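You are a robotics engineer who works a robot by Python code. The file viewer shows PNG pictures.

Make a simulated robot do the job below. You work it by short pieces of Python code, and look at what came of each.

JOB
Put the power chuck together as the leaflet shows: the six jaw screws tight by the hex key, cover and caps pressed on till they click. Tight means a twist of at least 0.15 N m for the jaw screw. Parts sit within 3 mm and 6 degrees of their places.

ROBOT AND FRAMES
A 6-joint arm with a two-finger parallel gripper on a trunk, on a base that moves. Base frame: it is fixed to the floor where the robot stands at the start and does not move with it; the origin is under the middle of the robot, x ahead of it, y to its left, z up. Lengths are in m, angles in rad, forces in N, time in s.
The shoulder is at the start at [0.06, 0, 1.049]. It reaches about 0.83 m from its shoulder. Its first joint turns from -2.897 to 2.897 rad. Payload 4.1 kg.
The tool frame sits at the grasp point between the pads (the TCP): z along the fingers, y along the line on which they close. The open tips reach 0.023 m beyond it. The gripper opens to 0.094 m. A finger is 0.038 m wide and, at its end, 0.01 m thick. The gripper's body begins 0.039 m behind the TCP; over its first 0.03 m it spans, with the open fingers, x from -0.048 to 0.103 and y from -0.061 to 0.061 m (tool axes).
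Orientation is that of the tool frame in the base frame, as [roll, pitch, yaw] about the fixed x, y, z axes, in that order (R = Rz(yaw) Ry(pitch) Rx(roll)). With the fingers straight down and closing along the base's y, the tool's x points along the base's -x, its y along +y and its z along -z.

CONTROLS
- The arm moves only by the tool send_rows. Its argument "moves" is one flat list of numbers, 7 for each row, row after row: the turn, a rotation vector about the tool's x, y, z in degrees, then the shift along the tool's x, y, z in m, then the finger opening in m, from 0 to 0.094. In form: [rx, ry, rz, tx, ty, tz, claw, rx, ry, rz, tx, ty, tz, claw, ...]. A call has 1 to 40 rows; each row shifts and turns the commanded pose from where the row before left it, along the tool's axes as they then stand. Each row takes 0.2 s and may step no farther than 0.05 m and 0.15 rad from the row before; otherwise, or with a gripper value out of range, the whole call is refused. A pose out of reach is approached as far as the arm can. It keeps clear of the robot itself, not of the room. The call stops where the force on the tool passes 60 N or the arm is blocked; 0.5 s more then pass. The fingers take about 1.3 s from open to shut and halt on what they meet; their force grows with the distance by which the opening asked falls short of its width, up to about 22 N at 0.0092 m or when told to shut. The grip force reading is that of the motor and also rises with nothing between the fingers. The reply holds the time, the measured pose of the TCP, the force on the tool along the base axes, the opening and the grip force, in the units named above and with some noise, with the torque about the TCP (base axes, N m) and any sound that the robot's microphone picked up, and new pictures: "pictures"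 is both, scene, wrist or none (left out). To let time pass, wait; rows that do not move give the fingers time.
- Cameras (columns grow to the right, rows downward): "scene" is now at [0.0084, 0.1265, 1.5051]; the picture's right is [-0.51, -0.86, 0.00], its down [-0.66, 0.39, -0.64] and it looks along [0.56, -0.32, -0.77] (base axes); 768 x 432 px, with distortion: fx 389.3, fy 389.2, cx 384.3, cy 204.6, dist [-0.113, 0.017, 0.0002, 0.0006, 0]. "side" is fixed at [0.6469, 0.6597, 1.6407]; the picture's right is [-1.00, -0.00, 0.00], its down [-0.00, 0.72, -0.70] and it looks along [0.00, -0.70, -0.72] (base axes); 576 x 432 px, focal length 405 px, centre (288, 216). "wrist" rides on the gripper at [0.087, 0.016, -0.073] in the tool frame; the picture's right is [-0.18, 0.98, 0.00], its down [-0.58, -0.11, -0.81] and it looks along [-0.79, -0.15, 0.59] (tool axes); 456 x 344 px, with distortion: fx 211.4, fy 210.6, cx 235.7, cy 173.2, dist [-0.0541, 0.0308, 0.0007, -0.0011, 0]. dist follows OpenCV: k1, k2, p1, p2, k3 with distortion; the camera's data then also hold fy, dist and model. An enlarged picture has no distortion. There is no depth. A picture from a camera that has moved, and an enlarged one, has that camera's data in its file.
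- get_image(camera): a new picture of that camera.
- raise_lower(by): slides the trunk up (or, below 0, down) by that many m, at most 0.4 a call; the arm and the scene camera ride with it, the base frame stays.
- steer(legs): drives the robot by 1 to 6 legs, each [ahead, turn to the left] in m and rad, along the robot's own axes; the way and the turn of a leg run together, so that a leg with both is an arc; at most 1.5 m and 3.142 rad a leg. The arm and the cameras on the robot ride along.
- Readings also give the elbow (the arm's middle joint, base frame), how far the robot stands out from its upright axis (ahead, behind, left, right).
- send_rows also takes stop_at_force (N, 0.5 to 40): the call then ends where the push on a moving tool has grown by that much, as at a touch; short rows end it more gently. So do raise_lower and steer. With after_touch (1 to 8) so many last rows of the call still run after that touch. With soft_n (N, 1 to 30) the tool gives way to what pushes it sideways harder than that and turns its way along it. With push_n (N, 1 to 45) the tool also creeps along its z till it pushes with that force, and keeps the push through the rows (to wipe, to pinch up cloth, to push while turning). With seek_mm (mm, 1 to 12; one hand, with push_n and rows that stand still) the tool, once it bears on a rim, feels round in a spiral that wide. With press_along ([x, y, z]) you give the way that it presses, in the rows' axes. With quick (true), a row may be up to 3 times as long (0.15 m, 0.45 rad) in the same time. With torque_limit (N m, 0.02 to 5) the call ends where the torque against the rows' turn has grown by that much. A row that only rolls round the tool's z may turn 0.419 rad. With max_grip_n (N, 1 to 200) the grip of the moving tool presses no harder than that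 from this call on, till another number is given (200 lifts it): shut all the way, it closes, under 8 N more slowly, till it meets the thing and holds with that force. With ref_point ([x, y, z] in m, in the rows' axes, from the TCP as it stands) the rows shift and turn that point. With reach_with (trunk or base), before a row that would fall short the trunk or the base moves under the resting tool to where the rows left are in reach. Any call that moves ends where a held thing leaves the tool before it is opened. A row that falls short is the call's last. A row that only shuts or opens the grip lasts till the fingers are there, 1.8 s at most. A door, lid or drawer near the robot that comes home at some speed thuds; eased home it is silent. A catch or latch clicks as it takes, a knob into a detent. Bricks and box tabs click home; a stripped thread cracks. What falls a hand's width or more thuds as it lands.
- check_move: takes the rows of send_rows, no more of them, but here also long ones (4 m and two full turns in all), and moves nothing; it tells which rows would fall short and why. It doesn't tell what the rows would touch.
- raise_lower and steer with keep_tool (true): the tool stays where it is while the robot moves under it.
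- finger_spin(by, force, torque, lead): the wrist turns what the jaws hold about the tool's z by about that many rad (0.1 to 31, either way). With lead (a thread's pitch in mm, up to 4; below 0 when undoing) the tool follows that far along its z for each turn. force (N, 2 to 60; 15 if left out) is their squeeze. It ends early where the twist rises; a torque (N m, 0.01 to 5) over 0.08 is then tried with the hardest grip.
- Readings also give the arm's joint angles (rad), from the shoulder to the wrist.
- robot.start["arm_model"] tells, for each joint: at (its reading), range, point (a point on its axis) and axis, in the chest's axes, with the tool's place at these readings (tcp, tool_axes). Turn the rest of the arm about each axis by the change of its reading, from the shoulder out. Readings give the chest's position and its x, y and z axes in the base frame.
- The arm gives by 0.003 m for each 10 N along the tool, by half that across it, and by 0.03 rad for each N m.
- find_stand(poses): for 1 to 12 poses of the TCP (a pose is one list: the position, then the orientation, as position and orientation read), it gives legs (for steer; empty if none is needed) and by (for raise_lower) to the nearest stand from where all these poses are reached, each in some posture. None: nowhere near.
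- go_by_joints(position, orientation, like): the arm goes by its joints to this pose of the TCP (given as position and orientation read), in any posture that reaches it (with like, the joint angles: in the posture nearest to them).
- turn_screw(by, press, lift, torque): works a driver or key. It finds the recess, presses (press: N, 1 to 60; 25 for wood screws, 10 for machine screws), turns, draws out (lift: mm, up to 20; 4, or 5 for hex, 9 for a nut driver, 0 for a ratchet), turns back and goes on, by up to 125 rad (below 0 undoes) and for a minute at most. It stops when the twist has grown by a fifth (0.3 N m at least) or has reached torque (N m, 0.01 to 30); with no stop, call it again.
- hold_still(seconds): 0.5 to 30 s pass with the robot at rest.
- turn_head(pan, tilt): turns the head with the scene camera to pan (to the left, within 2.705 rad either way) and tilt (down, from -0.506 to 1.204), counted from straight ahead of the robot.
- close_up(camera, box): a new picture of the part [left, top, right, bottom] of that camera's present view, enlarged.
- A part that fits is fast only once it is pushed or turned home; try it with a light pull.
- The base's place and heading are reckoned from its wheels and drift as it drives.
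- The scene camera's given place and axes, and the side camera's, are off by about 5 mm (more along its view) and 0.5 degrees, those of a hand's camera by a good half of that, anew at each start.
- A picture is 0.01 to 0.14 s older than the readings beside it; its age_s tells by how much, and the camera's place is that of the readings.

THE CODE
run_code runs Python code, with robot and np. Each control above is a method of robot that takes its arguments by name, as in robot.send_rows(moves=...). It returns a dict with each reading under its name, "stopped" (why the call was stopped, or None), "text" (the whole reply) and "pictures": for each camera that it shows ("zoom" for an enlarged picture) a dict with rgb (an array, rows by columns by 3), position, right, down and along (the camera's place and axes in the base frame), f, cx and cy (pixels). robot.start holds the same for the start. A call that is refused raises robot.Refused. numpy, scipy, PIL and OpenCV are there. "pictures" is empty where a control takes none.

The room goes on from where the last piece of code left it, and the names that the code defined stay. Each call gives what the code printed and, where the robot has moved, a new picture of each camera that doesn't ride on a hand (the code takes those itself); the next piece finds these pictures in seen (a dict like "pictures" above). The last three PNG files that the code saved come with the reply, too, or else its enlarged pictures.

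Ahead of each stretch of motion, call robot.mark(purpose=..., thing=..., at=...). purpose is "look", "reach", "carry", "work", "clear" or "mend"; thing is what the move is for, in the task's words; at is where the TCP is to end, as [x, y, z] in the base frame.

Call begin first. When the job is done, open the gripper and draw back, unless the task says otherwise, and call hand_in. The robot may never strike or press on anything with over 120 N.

Request:
begin()

```text
The code runs in /workdir/runs/start0.
t: 0.0
position: [0.3166, 0.269, 1.1238]
orientation: [-3.141, 0.0, 3.142]
contact_force: [-1.0, 0.1, -0.2]
torque: [0.01, -0.01, -0.01]
gripper_width: 0.0941
gripper_force: 0.1
joint angles: [-0.808, 0.009, 0.0, 1.85, 0.0, 1.283, 0.808]
elbow: [0.0866, 0.0263, 1.3622]
trunk travel left (down, up): [-0.479, 0.111]
robot x, y, heading: [0.0, 0.0024, 0.001]
stands out: [0.37, 0.255, 0.33, 0.268]
chest position: [0.0005, 0.0005, 1.0498]
chest axes: [[1.0, 0.0, 0.0], [0.0, 1.0, -0.0001], [0.0, 0.0001, 1.0]]
head pan, tilt: [-0.529, 0.873]
at 0 s; pictures: scene, side
```

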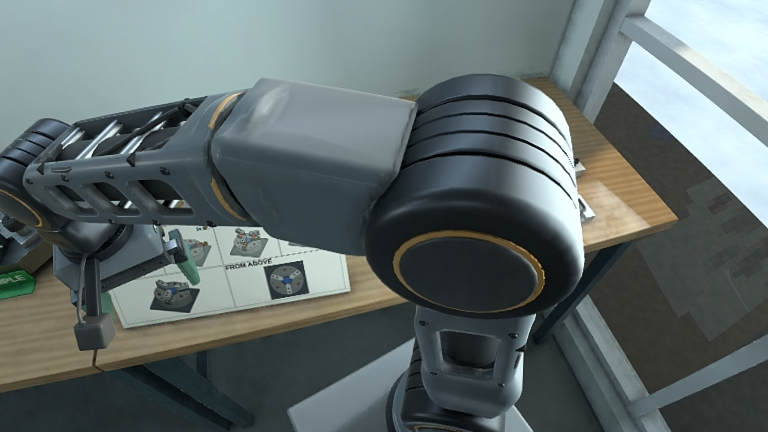

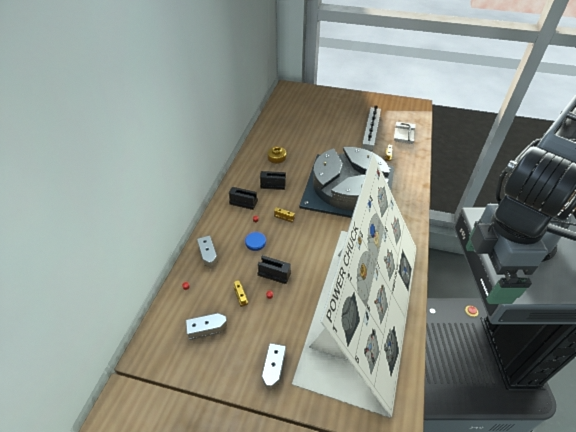

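```python
from PIL import Image
import cv2, json, time
print(robot.start.keys())
print(robot.start['arm_model'])
for k,v in robot.start['pictures'].items():
    print(k,{kk:vv for kk,vv in v.items() if kk!='rgb'})
def save(p,name):
    Image.fromarray(np.asarray(p['rgb']).astype(np.uint8)).save(name)
r=robot.close_up(camera='side',box=[280,150,440,430]); save(r['pictures']['zoom'],'a.png'); print(r['pictures']['zoom']['rgb'].shape)
r=robot.close_up(camera='side',box=[280,90,440,220]); save(r['pictures']['zoom'],'b.png')
r=robot.get_image(camera='wrist'); save(r['pictures']['wrist'],'c.png')
print(r['text'])
```

```text
dict_keys(['stopped', 'text', 't', 'position', 'orientation', 'contact_force', 'torque', 'gripper_width', 'gripper_force', 'joint angles', 'elbow', 'trunk travel left (down, up)', 'robot x, y, heading', 'stands out', 'chest position', 'chest axes', 'head pan, tilt', 'pictures', 'arm_model'])
{'at': [-0.80739, 0.00803, 0.0, 1.85005, -0.00017, 1.28334, 0.80739], 'range': [[-2.86234, 2.86234], [-1.46608, 2.05949], [0.0, 0.0], [0.03491, 2.56563], [-2.86234, 2.86234], [-2.00713, 2.00713], [-3.00197, 3.00197]], 'point': [[0.06, -0.0001, -0.1608], [0.06, -0.0001, 0.0001], [0.0605, 0.0004, 0.0937], [0.0868, 0.0278, 0.3119], [0.1654, 0.1099, 0.3161], [0.3173, 0.2686, 0.2512], [0.3173, 0.2687, 0.1812]], 'axis': [[0.0, 0.0001, -1.0], [-0.7225, 0.6914, 0.0001], [0.0, 0.0, 0.0], [-0.7225, 0.6914, 0.0001], [0.663, 0.6929, -0.2834], [-0.7225, 0.6914, 0.0], [0.0001, 0.0001, -1.0]], 'slides': [False, False, False, False, False, False, False], 'tcp': [0.3173, 0.2687, 0.0742], 'tool_axes': [[-1.0, -0.0001, -0.0001], [-0.0001, 1.0, 0.0001], [0.0001, 0.0001, -1.0]]}
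scene {'position': array([0.0084, 0.1265, 1.5051]), 'right': array([-5.050e-01, -8.631e-01,  1.000e-04]), 'down': array([-0.6608,  0.3865, -0.6434]), 'along': array([ 0.5553, -0.3249, -0.7655]), 'f': 389.3, 'cx': 384.3, 'cy': 204.6, 'fy': 389.2, 'dist': array([-0.113 ,  0.017 ,  0.0002,  0.0006,  0.    ]), 'model': 'radial', 'age_s': 0.037}
wrist {'position': array([0.2292, 0.287 , 1.195 ]), 'right': array([ 0.1827,  0.9832, -0.    ]), 'down': array([ 0.5812, -0.1079,  0.8066]), 'along': array([ 0.793 , -0.1474, -0.5911]), 'f': 211.4, 'cx': 235.7, 'cy': 173.2, 'fy': 210.6, 'dist': array([-0.0541,  0.0308,  0.0007, -0.0011,  0.    ]), 'model': 'radial', 'age_s': 0.031}
side {'position': array([0.6469, 0.6597, 1.6407]), 'right': array([-1.    , -0.0017,  0.    ]), 'down': array([-0.0012,  0.7187, -0.6953]), 'along': array([ 0.0012, -0.6953, -0.7187]), 'f': 405.1, 'cx': 288.0, 'cy': 216.0, 'age_s': 0.069}
(432, 576, 3)
taken
at 0 s; pictures: a.png, b.png, c.png
```

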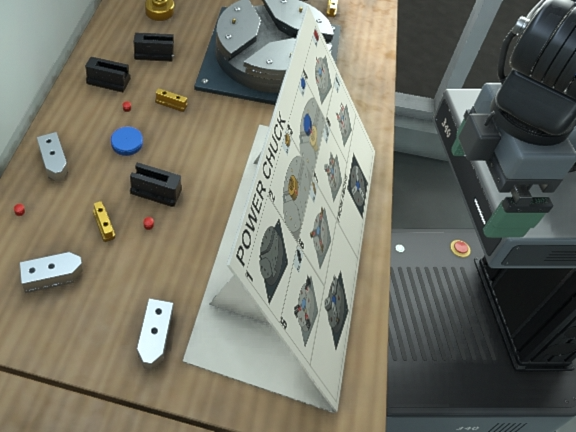

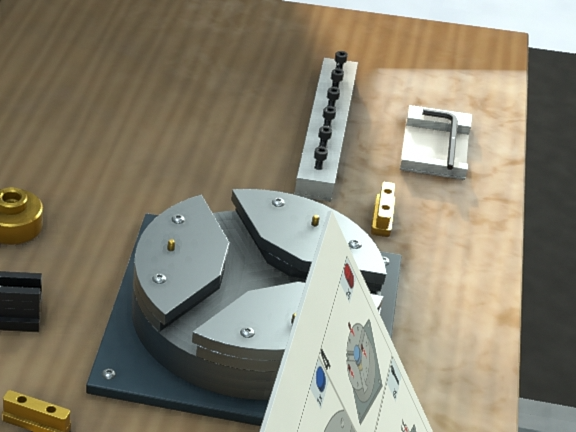

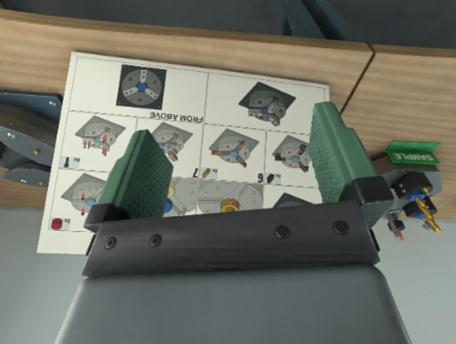

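```python
def zoom(cam,box,name=None):
    r=robot.close_up(camera=cam,box=[int(b) for b in box]); p=r['pictures']['zoom']
    if name: save(p,name)
    return p
p1=zoom('side',[330,190,426,262],'a.png')
p2=zoom('side',[320,250,416,322],'b.png')
p3=zoom('side',[320,310,416,382],'c.png')
print({k:v for k,v in p1.items() if k!='rgb'})
```

```text
{'position': array([0.6469, 0.6597, 1.6407]), 'right': array([-1.    , -0.0017,  0.    ]), 'down': array([-0.0012,  0.7187, -0.6953]), 'along': array([ 0.0012, -0.6953, -0.7187]), 'f': 2430.8, 'cx': -252.0, 'cy': 156.0, 'age_s': 0.069}
at 0 s; pictures: a.png, b.png, c.png
```

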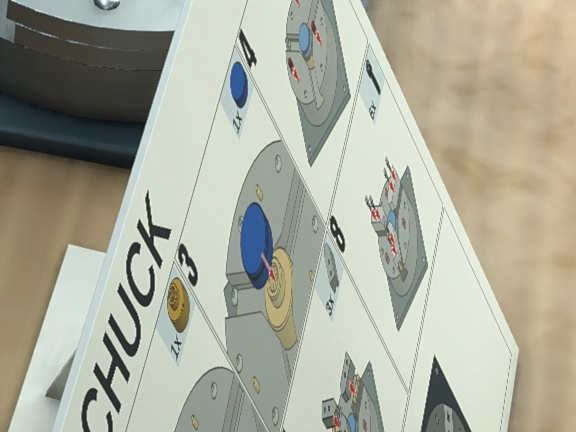

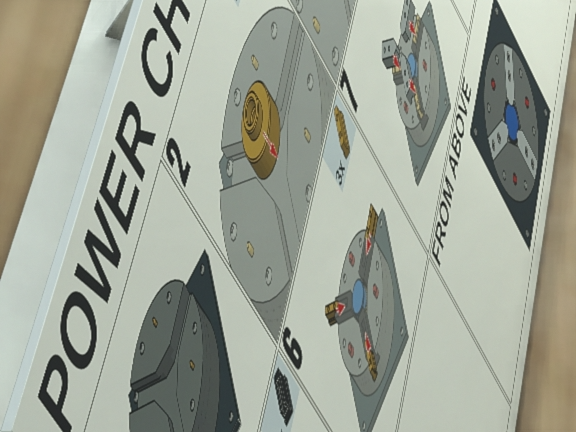

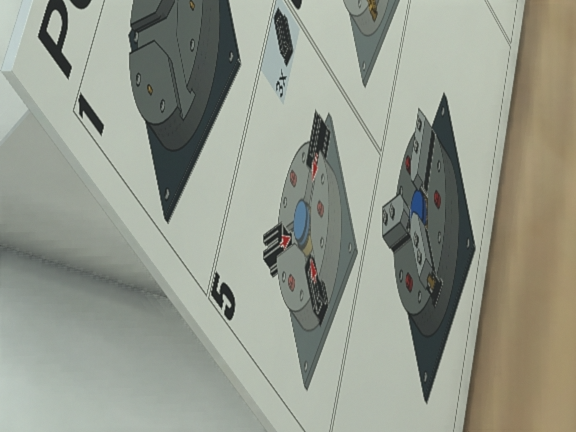

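```python
def mosaic(cam,x0,y0,nx,ny,tw=96,th=72):
    rows=[]
    for j in range(ny):
        row=[]
        for i in range(nx):
            p=zoom(cam,[x0+i*tw,y0+j*th,x0+(i+1)*tw,y0+(j+1)*th])
            row.append(p['rgb'])
        rows.append(np.hstack(row))
    return np.vstack(rows)
M=mosaic('side',96,72,4,5)
print(M.shape)
Image.fromarray(M).save('M.png')
# leaflet corners in side picture px
def s2m(p): return [(p[0]-96)*6,(p[1]-72)*6]
src=np.float32([s2m([321,322]),s2m([375,159]),s2m([416.3,249]),s2m([392,415])])
dst=np.float32([[20,20],[1520,20],[1520,1080],[20,1080]])
H=cv2.getPerspectiveTransform(src,dst)
W=cv2.warpPerspective(M,H,(1540,1100),flags=cv2.INTER_CUBIC)
Image.fromarray(W).save('a.png')
```

```text
(2160, 2304, 3)
at 0 s; pictures: a.png
```

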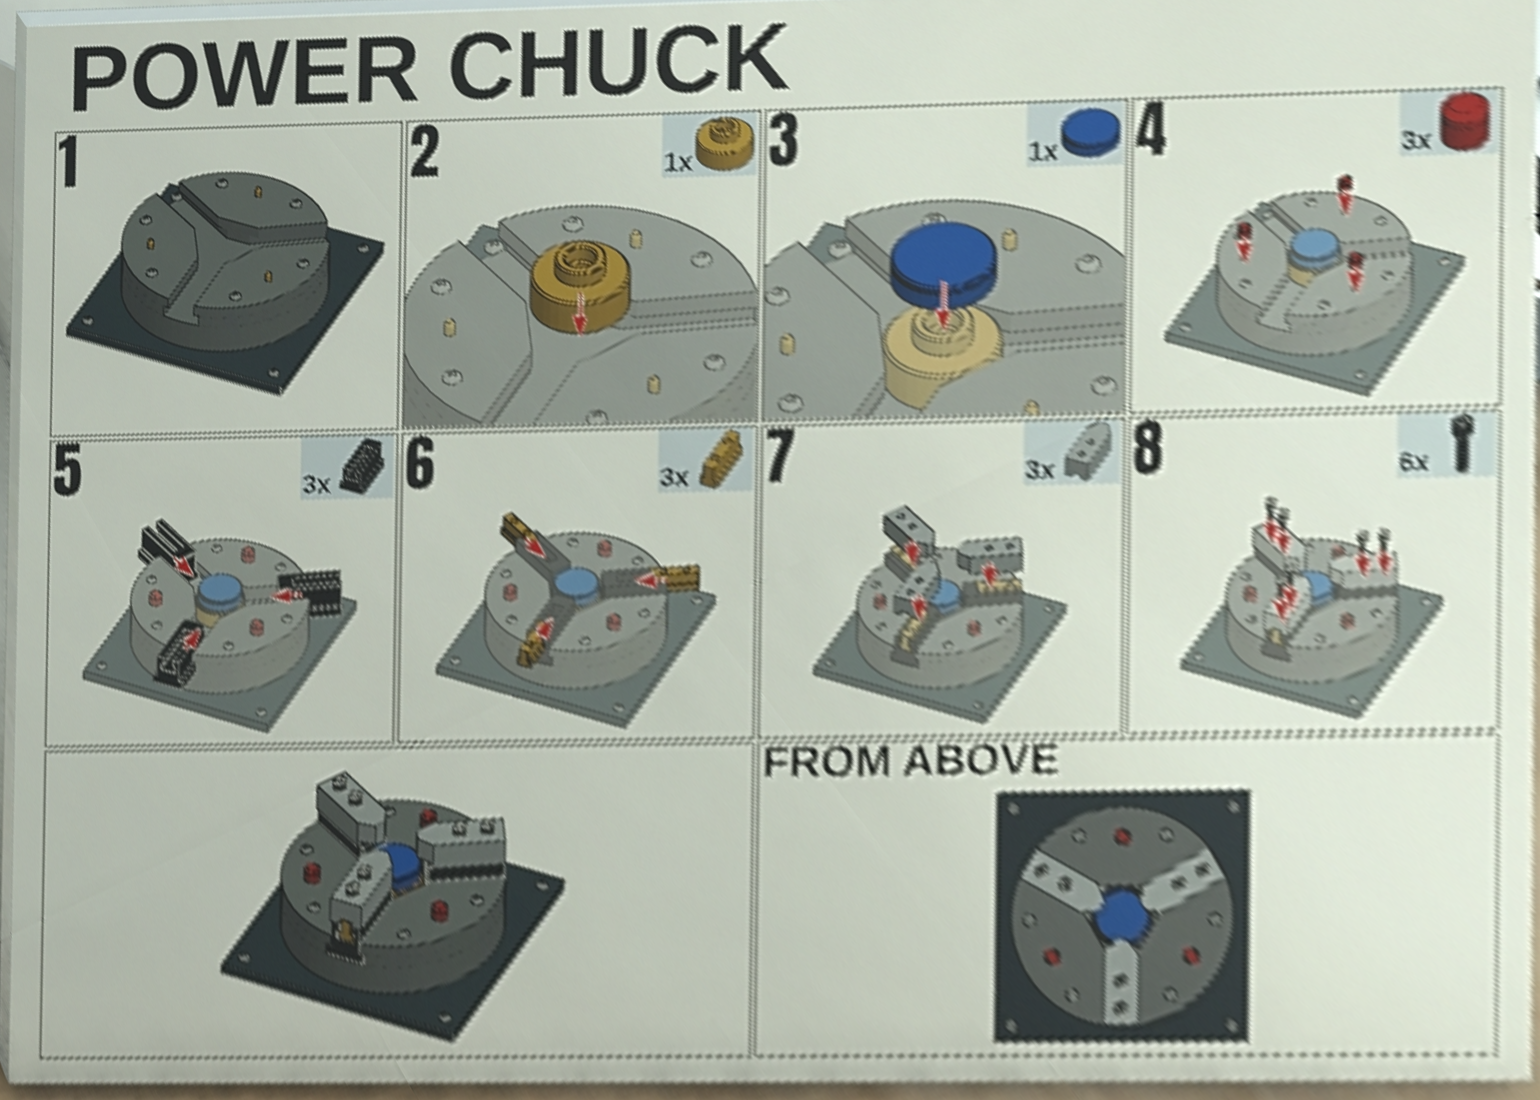

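```python
Image.fromarray(M[380:1960,380:1400]).save('a.png')
Image.fromarray(M[140:920,1150:2000]).save('b.png')
p=zoom('wrist',[360,120,456,260],'c.png')
```

```text
at 0 s; pictures: a.png, b.png, c.png
```

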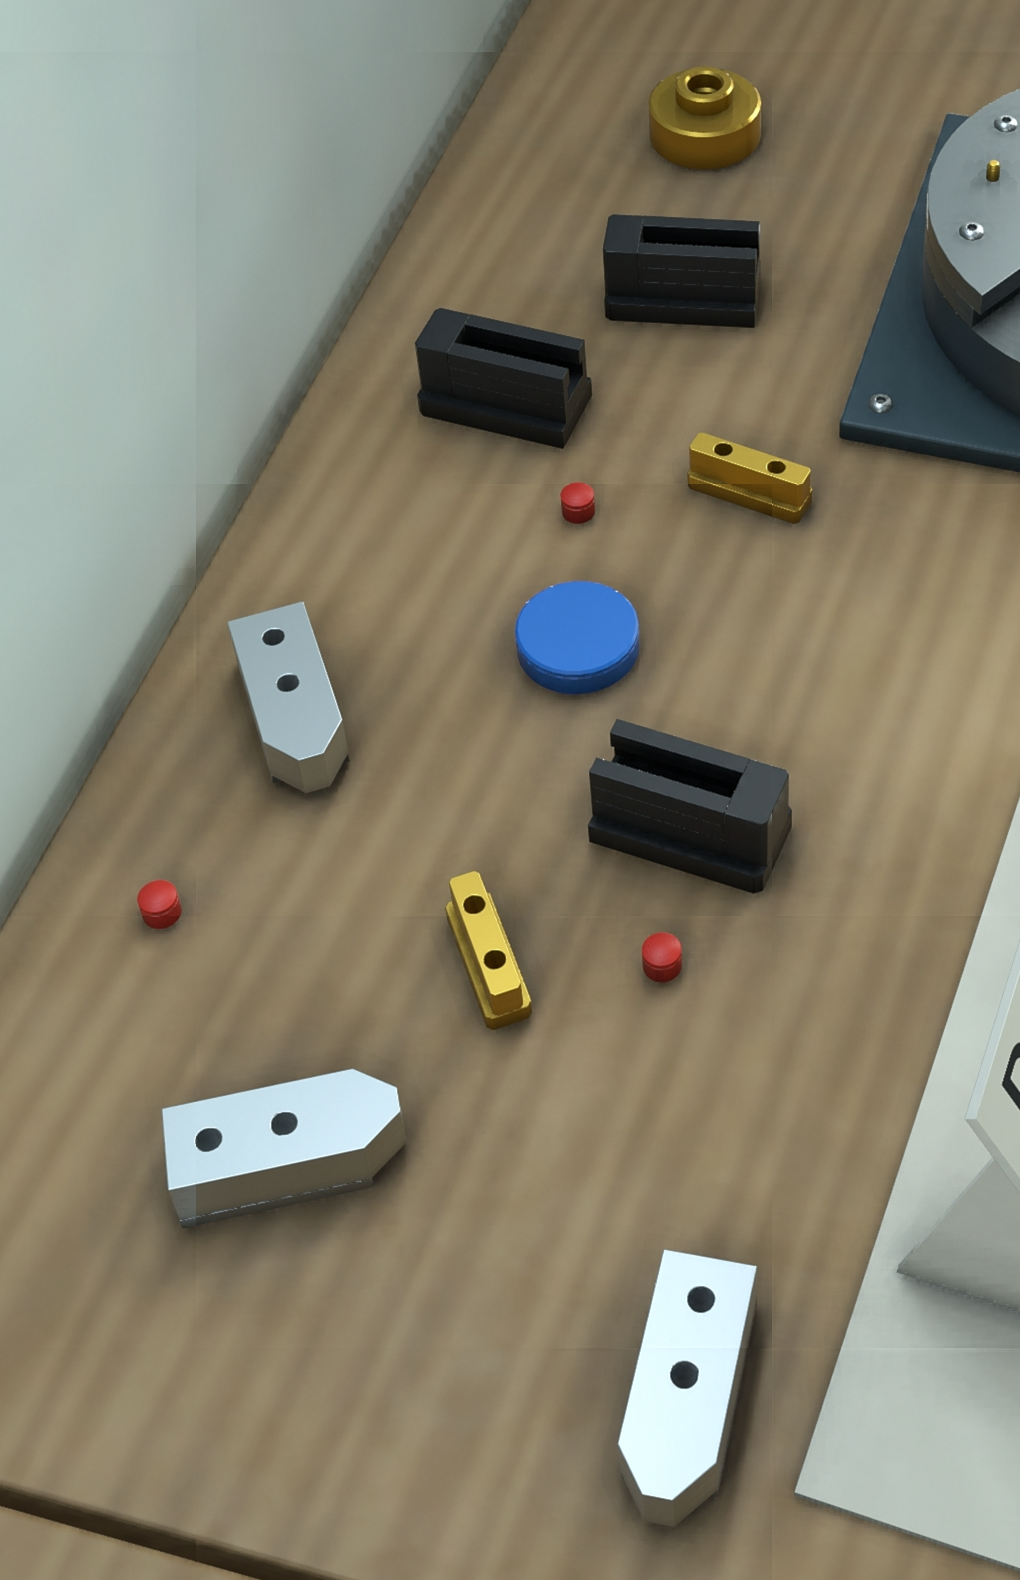

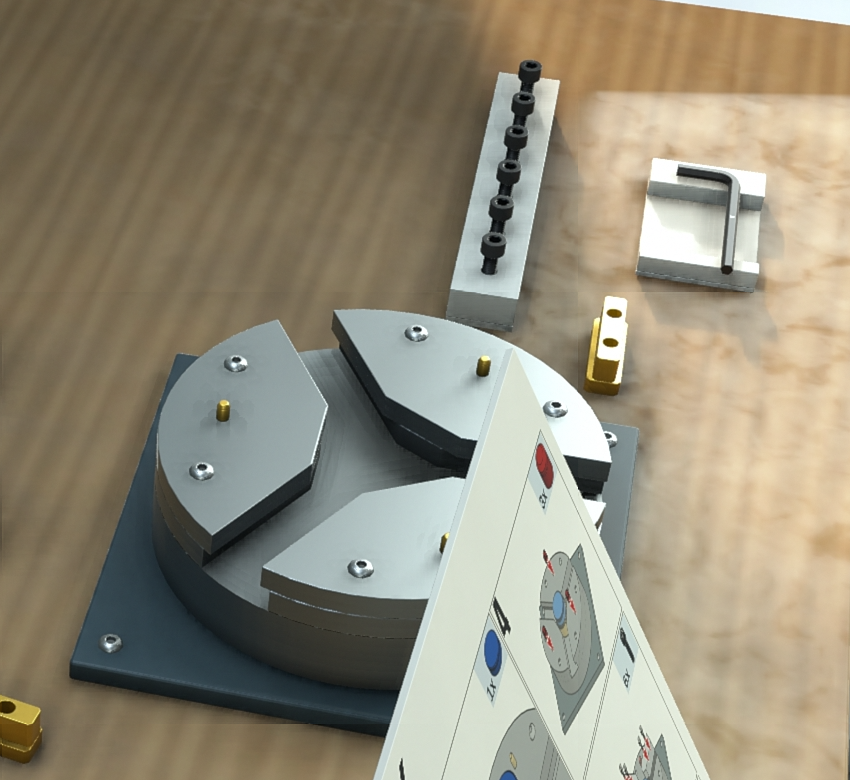

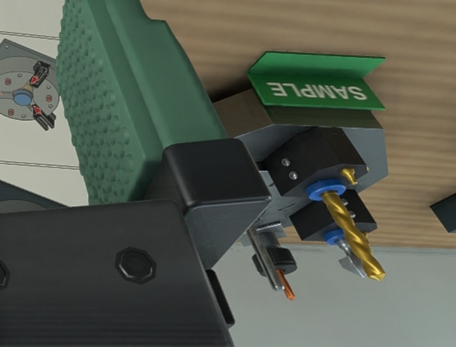

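```python
from scipy.spatial.transform import Rotation as Rot
from scipy.optimize import least_squares
np.set_printoptions(precision=4,suppress=True,linewidth=150)
def ray(p,u,v):
    fy=p.get('fy',p['f'])
    if 'dist' in p and p['dist'] is not None and np.any(p['dist']):
        K=np.array([[p['f'],0,p['cx']],[0,fy,p['cy']],[0,0,1]])
        x,y=cv2.undistortPointsIter(np.array([[[u,v]]],float),K,np.array(p['dist'],float),None,None,(3,50,1e-9))[0,0]
    else:
        x,y=(u-p['cx'])/p['f'],(v-p['cy'])/fy
    d=x*np.array(p['right'])+y*np.array(p['down'])+np.array(p['along'])
    return np.array(p['position'],float),d/np.linalg.norm(d)
def proj(p,X):
    X=np.atleast_2d(np.array(X,float))-np.array(p['position'])
    c=np.stack([X@p['right'],X@p['down'],X@p['along']],1)
    x,y=c[:,0]/c[:,2],c[:,1]/c[:,2]
    if 'dist' in p and p['dist'] is not None and np.any(p['dist']):
        k1,k2,p1,p2,k3=p['dist']; r2=x*x+y*y; s=1+k1*r2+k2*r2*r2+k3*r2**3
        x,y=x*s+2*p1*x*y+p2*(r2+2*x*x),y*s+p1*(r2+2*y*y)+2*p2*x*y
    return np.stack([x*p['f']+p['cx'],y*p.get('fy',p['f'])+p['cy']],1)
def onz(p,u,v,z):
    o,d=ray(p,u,v); return o+d*(z-o[2])/d[2]
def tri(obs):
    A=np.zeros((3,3));b=np.zeros(3);rs=[]
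    for p,u,v in obs:
        o,d=ray(p,u,v);P=np.eye(3)-np.outer(d,d);A+=P;b+=P@o;rs.append((o,P))
    X=np.linalg.solve(A,b)
    return X,[round(float(np.linalg.norm(P@(X-o))),4) for o,P in rs]
S0=robot.start['pictures']['side'];C0=robot.start['pictures']['scene'];W0=robot.start['pictures']['wrist']
print(tri([(S0,392,415),(C0,125,328),(W0,330,82)]))
print(tri([(S0,416.3,249),(C0,350,291),(W0,71,52)]))
print(tri([(S0,432,100),(C0,678,222)]))
print(tri([(S0,375,159),(W0,38,253)]))
p=zoom('scene',[540,130,690,250],'a.png')
p=zoom('side',[385,115,425,145],'b.png')
p=zoom('wrist',[0,70,120,200],'c.png')
```

```text
(array([0.4572, 0.407 , 0.8571]), [0.0007, 0.0069, 0.0076])
(array([0.3278, 0.0126, 0.8569]), [0.0022, 0.0031, 0.002])
(array([ 0.1066, -0.7105,  0.8462]), [0.0045, 0.0045])
(array([ 0.4633, -0.0215,  1.1147]), [0.0041, 0.0041])
at 0 s; pictures: a.png, b.png, c.png
```

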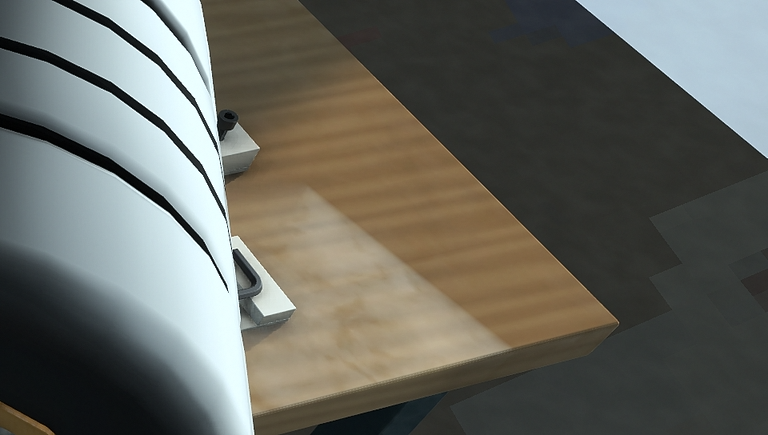

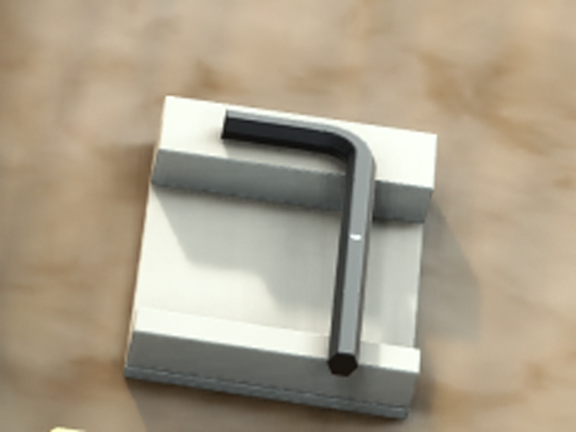

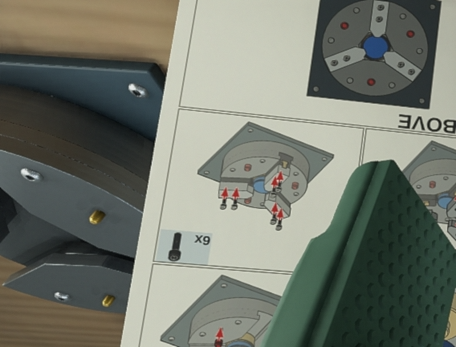

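```python
PM=dict(S0); PM['f']=2430.8; PM['cx']=(288-96)*6; PM['cy']=(216-72)*6; PM['rgb']=M
def ortho(p,xr,yr,z,res=0.001,grid=0.05,name=None):
    # picture: up = +x, left = +y
    xs=np.arange(xr[1],xr[0],-res); ys=np.arange(yr[1],yr[0],-res)
    XX,YY=np.meshgrid(xs,ys,indexing='ij')
    P=np.stack([XX.ravel(),YY.ravel(),np.full(XX.size,z)],1)
    uv=proj(p,P).astype(np.float32)-0.5
    im=cv2.remap(np.ascontiguousarray(p['rgb']),uv[:,0].reshape(XX.shape),uv[:,1].reshape(XX.shape),cv2.INTER_CUBIC)
    if grid:
        ov=im.copy()
        for x in np.arange(np.ceil(xr[0]/grid)*grid,xr[1],grid):
            r=int(round((xr[1]-x)/res)); cv2.line(ov,(0,r),(im.shape[1],r),(0,255,255),1); cv2.putText(im,'%.3f'%x,(0,r-2),0,0.4,(255,255,0),1);cv2.putText(ov,'%.3f'%x,(0,r-2),0,0.4,(255,255,0),1)
        for y in np.arange(np.ceil(yr[0]/grid)*grid,yr[1],grid):
            c=int(round((yr[1]-y)/res)); cv2.line(ov,(c,0),(c,im.shape[0]),(0,255,255),1); cv2.putText(im,'%.3f'%y,(c+2,12),0,0.4,(255,255,0),1);cv2.putText(ov,'%.3f'%y,(c+2,12),0,0.4,(255,255,0),1)
        im=cv2.addWeighted(im,0.7,ov,0.3,0)
    if name: Image.fromarray(im).save(name)
    return im
ortho(PM,[0.05,1.0],[-0.8,0.5],0.85,0.0009,0.1,'a.png');
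```

```text
at 0 s; pictures: a.png
```

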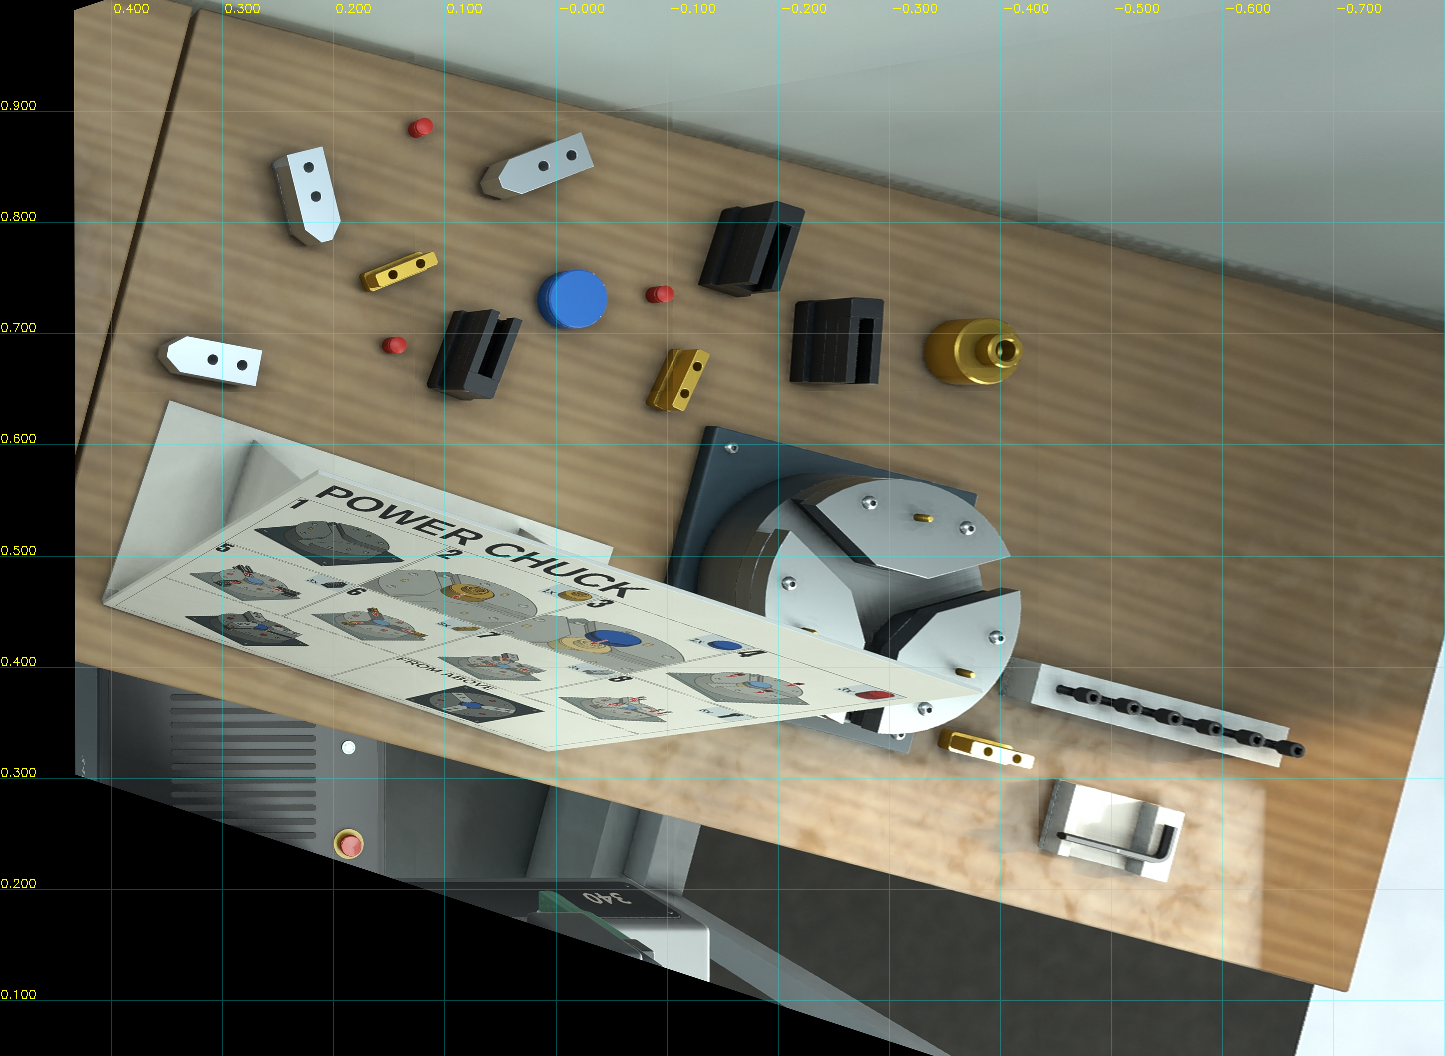

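```python
p=zoom('side',[400,190,576,432],'a.png')
p=zoom('scene',[200,260,620,432],'b.png')
def down(yaw): return [np.pi,0,yaw]
for name,poses in [('all',[[0.885,0.125,0.875,np.pi,0,np.pi],[0.82,0.235,0.88,np.pi,0,np.pi],[0.47,-0.21,0.95,np.pi,0,np.pi],[0.35,-0.5,0.92,np.pi,0,np.pi]]),
                   ('far',[[0.885,0.125,0.875,np.pi,0,np.pi],[0.47,-0.21,0.95,np.pi,0,np.pi]]),
                   ('plunger',[[0.68,-0.36,0.89,np.pi,0,np.pi],[0.47,-0.21,0.95,np.pi,0,np.pi]])]:
    r=robot.find_stand(poses=poses); print(name,r['text'])
```

```text
all legs: [[0.3, 0.0]]
by: -0.2
far legs: [[0.0, 0.244], [0.3092, 0.0], [0.0, -0.244]]
by: -0.2
plunger legs: [[0.0, -0.983], [0.2704, 0.0], [0.0, 0.983]]
by: 0.1
at 0 s; pictures: scene, side, a.png, b.png
```

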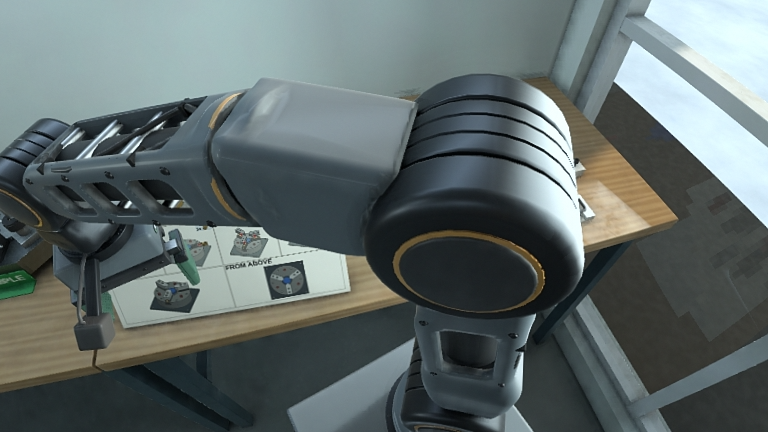

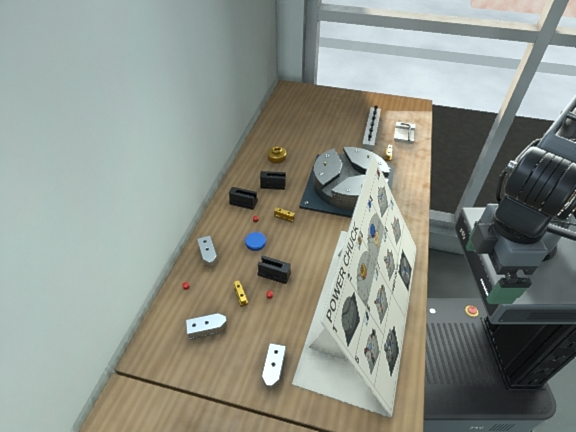

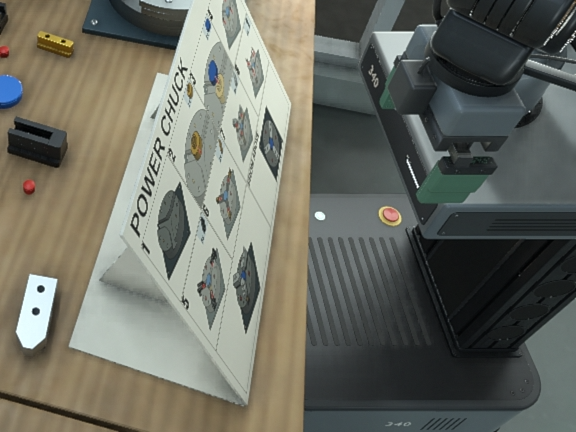

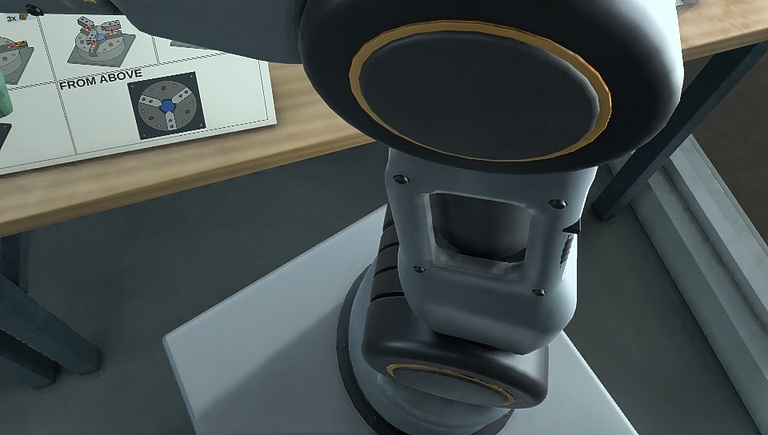

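```python
ps=zoom('side',[450,190,576,340],'a.png'); pc=zoom('scene',[200,260,620,432])
ps2=zoom('side',[400,280,576,432],'b.png')
print(ps['rgb'].shape)
for z in [0.8,0.85,0.888]: print(z,onz(pc,163,337,z))
for name,P in [('fl',[0.18,0.17,0.888])]:
    pass
```

```text
(432, 576, 3)
0.8 [0.2132 0.1965 0.8   ]
0.85 [0.1987 0.1916 0.85  ]
0.888 [0.1876 0.1878 0.888 ]
at 0 s; pictures: a.png, b.png
```

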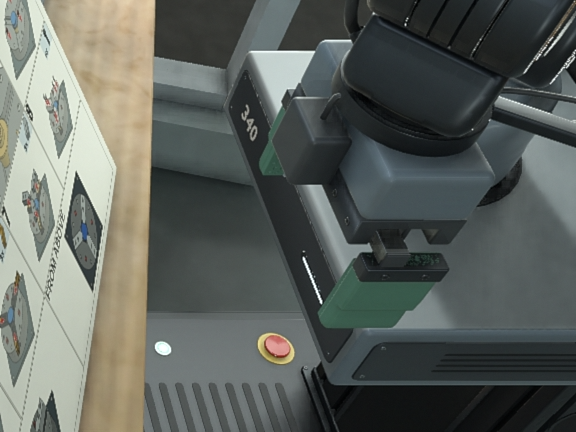

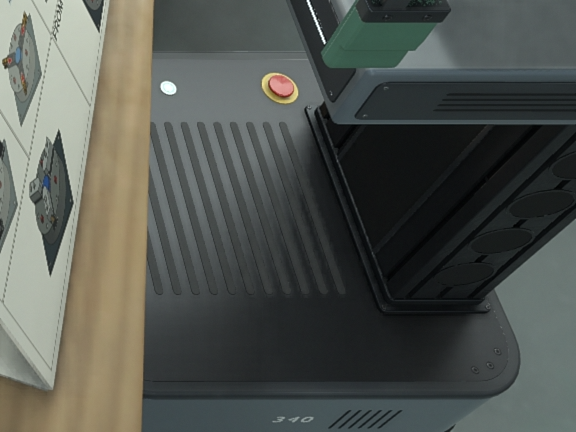

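```python
print('plat top FL',tri([(ps,358,329),(pc,163,337)]))
def ony(p,u,v,y):
    o,d=ray(p,u,v); return o+d*(y-o[1])/d[1]
print('top FL',ony(ps,358,329,0.19),'bottom FL',ony(ps,332,385,0.19),'top FR',ony(ps,248,51,-0.19),'bot FR',ony(ps,224,108,-0.19))
# base top: rear corner, column foot
for z in [0.25,0.3,0.35]:
    print(z,'col FL',onz(ps2,385,312,z),'col FR',onz(ps2,305,107,z),'col RL',onz(ps2,490,312,z),'base L edge',onz(ps2,300,395,z),'R edge',onz(ps2,220,53,z),'rear',onz(ps2,520,360,z))
```

```text
plat top FL (array([0.1899, 0.1884, 0.8806]), [0.0002, 0.0002])
top FL [0.1917 0.19   0.8834] bottom FL [0.1812 0.19   0.8006] top FR [ 0.1346 -0.19    0.7985] bot FR [ 0.1338 -0.19    0.712 ]
0.25 col FL [-0.0974  0.1292  0.25  ] col FR [-0.0921 -0.1434  0.25  ] col RL [-0.2222  0.129   0.25  ] base L edge [0.0336 0.2218 0.25  ] R edge [-0.0007 -0.2281  0.25  ] rear [-0.2328  0.1835  0.25  ]
0.3 col FL [-0.0707  0.1483  0.3   ] col FR [-0.0655 -0.1145  0.3   ] col RL [-0.1909  0.1481  0.3   ] base L edge [0.0557 0.2375 0.3   ] R edge [ 0.0226 -0.1962  0.3   ] rear [-0.2012  0.2006  0.3   ]
0.35 col FL [-0.0439  0.1673  0.35  ] col FR [-0.039  -0.0856  0.35  ] col RL [-0.1597  0.1671  0.35  ] base L edge [0.0777 0.2533 0.35  ] R edge [ 0.0459 -0.1643  0.35  ] rear [-0.1695  0.2177  0.35  ]
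at 0 s; pictures: none, as the robot has not moved
```

```python
AM=robot.start['arm_model']
JI=[0,1,3,4,5,6]
AX=np.array(AM['axis'])[JI]; AX/=np.linalg.norm(AX,axis=1)[:,None]; PT=np.array(AM['point'])[JI]; Q0=np.array(AM['at'])[JI]; RG=np.array(AM['range'])[JI]
T0=np.eye(4); T0[:3,3]=AM['tcp']; T0[:3,:3]=Rot.from_matrix(np.array(AM['tool_axes']).T).as_matrix()
def fk_all(q):
    T=np.eye(4); Ts=[]
    for i in range(6):
        R=Rot.from_rotvec(AX[i]*(q[i]-Q0[i])).as_matrix(); E=np.eye(4);E[:3,:3]=R;E[:3,3]=PT[i]-R@PT[i]
        T=T@E; Ts.append(T)
    return Ts
def fk(q): return fk_all(q)[-1]@T0
def chestT(r):
    T=np.eye(4);T[:3,3]=r['chest position'];T[:3,:3]=Rot.from_matrix(np.array(r['chest axes']).T).as_matrix();return T
def mkT(p,R):
    T=np.eye(4);T[:3,3]=p;T[:3,:3]=R;return T
def poseT(r): return mkT(r['position'],Rot.from_euler('xyz',r['orientation']).as_matrix())
def jq(r): return np.array(r['joint angles'])[JI]
def ap(T,p): return (T[:3,:3]@np.array(p,float).T).T+T[:3,3]
def skel(q,C):
    Ts=fk_all(q)
    return dict(sh=ap(C@Ts[0],PT[1]),el=ap(C@Ts[1],PT[2]),fa=ap(C@Ts[2],PT[3]),wr=ap(C@Ts[3],PT[4]),fl=ap(C@Ts[4],PT[5]),tcp=ap(C@Ts[5],T0[:3,3]))
print(fk(np.zeros(6)),skel(np.zeros(6),np.eye(4)))
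sk=skel(jq(robot.start),chestT(robot.start))
for nm,p,s in [('a.png',C0,2),('b.png',S0,2)]:
    im=cv2.resize(np.array(p['rgb']),None,fx=s,fy=s)
    pts=np.array(list(sk.values())); uv=proj(p,pts)*s
    for i in range(len(uv)):
        d=(pts[i]-p['position'])@p['along']
        cv2.circle(im,tuple(int(a) for a in uv[i]),int(0.05/d*p['f']*s),(255,0,0),1)
        if i: cv2.line(im,tuple(int(a) for a in uv[i-1]),tuple(int(a) for a in uv[i]),(255,255,0),1)
    Image.fromarray(im).save(nm)
print(robot.check_move(moves=[0,0,8,0.04,0,0,0.09]*3))
```

```text
[[ 1.      0.      0.0001  0.06  ]
 [-0.      1.     -0.0002 -0.0003]
 [-0.0001  0.0002  1.      0.8261]
 [ 0.      0.      0.      1.    ]] {'sh': array([ 0.06  , -0.0001,  0.0001]), 'el': array([ 0.0962, -0.0002,  0.3122]), 'fa': array([ 0.06  , -0.0002,  0.42  ]), 'wr': array([ 0.06  , -0.0003,  0.6491]), 'fl': array([ 0.0599, -0.0002,  0.7191]), 'tcp': array([ 0.06  , -0.0003,  0.8261])}
{'stopped': None, 'text': 'every row is in reach', 'every row is in reach': '', 'pictures': {}}
at 0 s; pictures: scene, side, a.png, b.png
```

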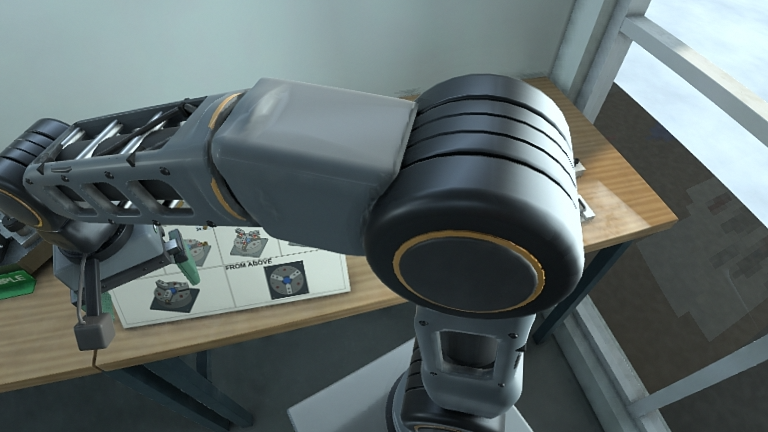

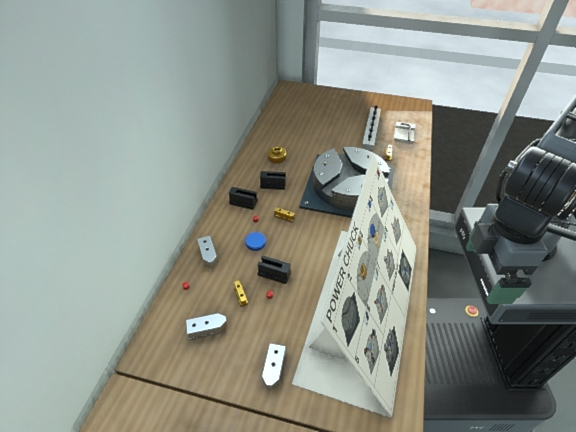

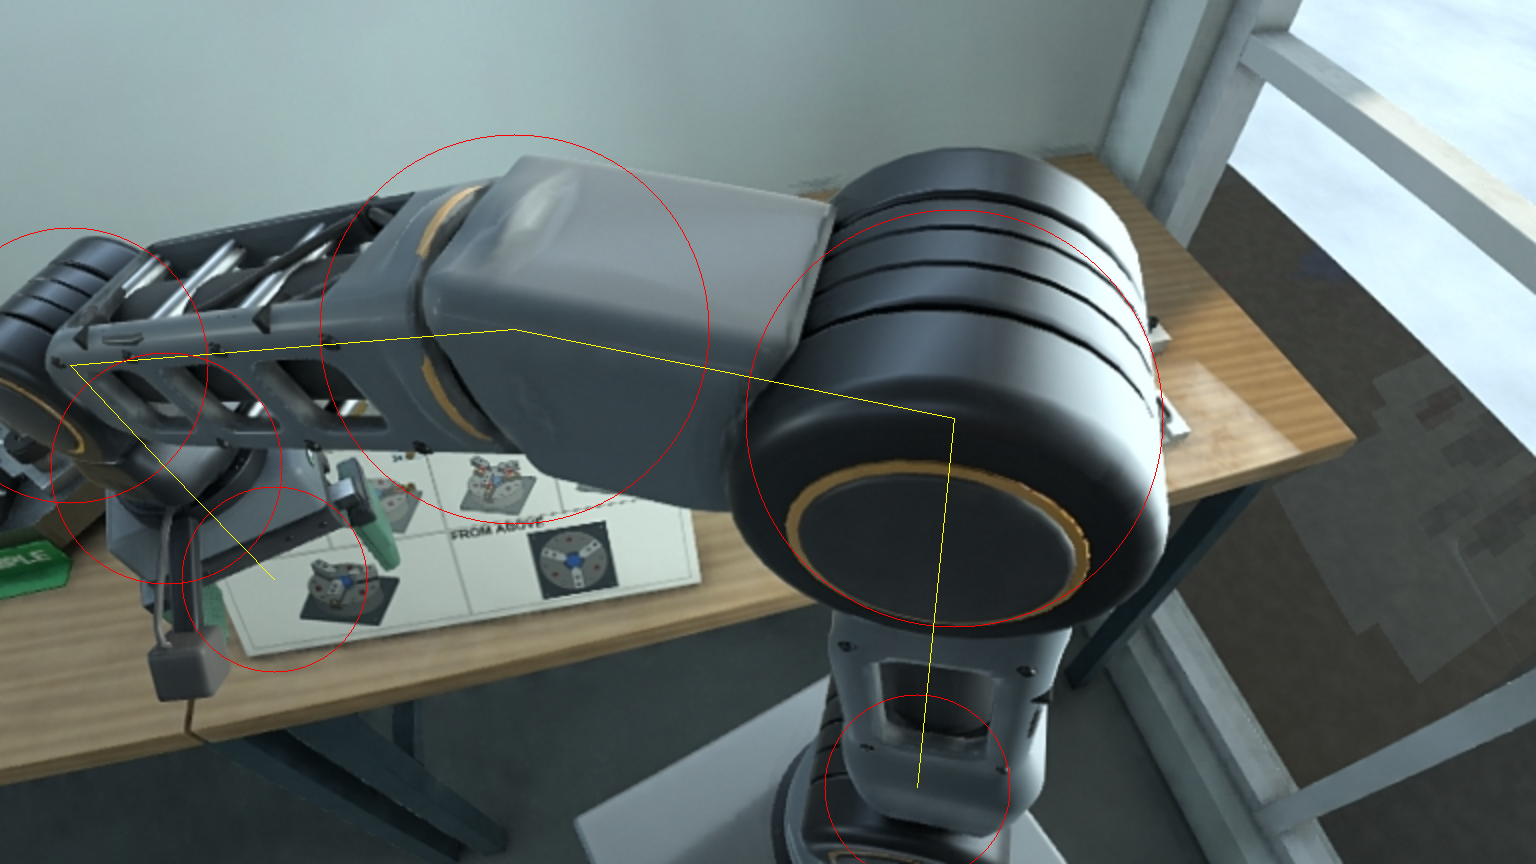

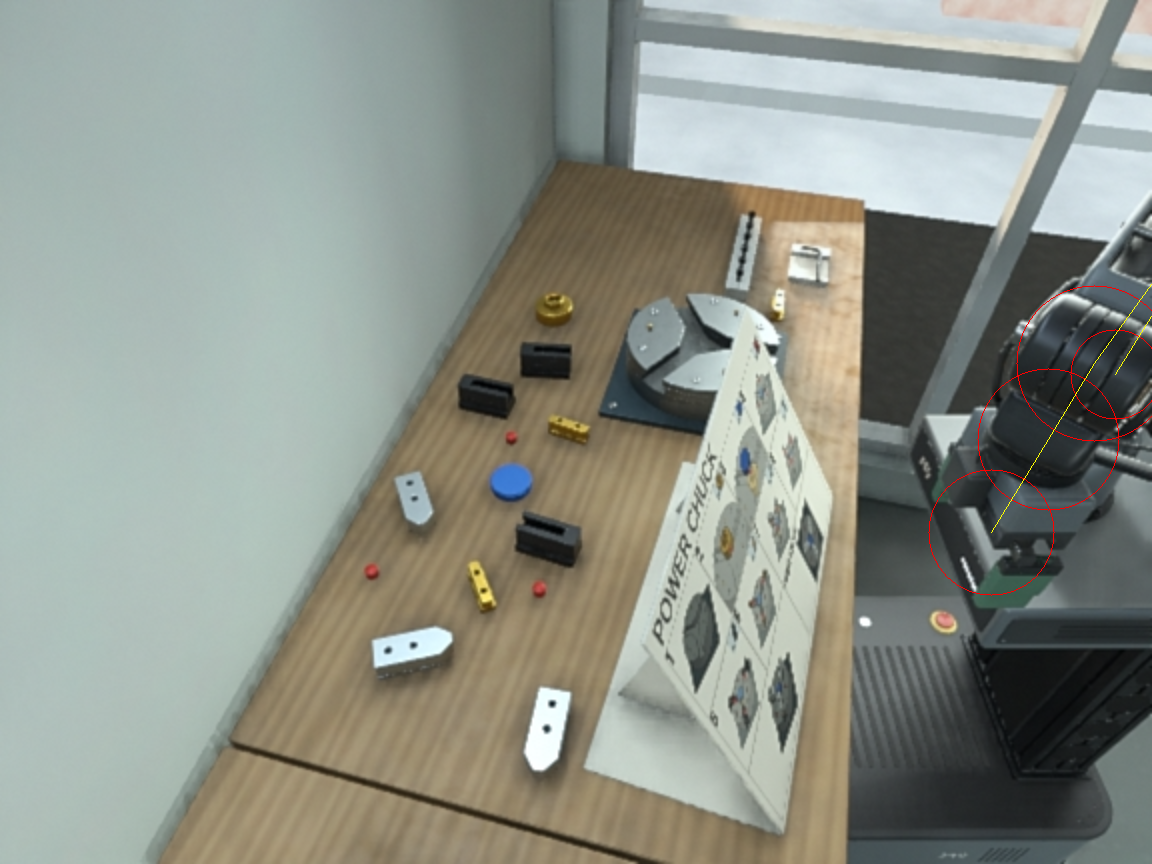

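```python
def crop(p,x0,y0,x1,y1,s=4,gamma=1.0,step=20):
    im=np.array(p['rgb'])[y0:y1,x0:x1].astype(np.float32)/255
    im=(im**gamma*255).astype(np.uint8)
    im=cv2.resize(im,None,fx=s,fy=s,interpolation=cv2.INTER_CUBIC)
    if step:
        for x in range((x0//step+1)*step,x1,step):
            cv2.line(im,((x-x0)*s,0),((x-x0)*s,8),(255,255,0),1); cv2.putText(im,str(x),((x-x0)*s-12,20),0,0.38,(255,255,0),1)
        for y in range((y0//step+1)*step,y1,step):
            cv2.line(im,(0,(y-y0)*s),(8,(y-y0)*s),(255,255,0),1); cv2.putText(im,str(y),(10,(y-y0)*s+4),0,0.38,(255,255,0),1)
    return im
def show(im,name): Image.fromarray(im).save(name)
show(crop(PM,780,570,1210,920,3,0.55),'a.png')
show(crop(PM,810,1080,1190,1430,3,0.55),'b.png')
```

```text
at 0 s; pictures: a.png, b.png
```

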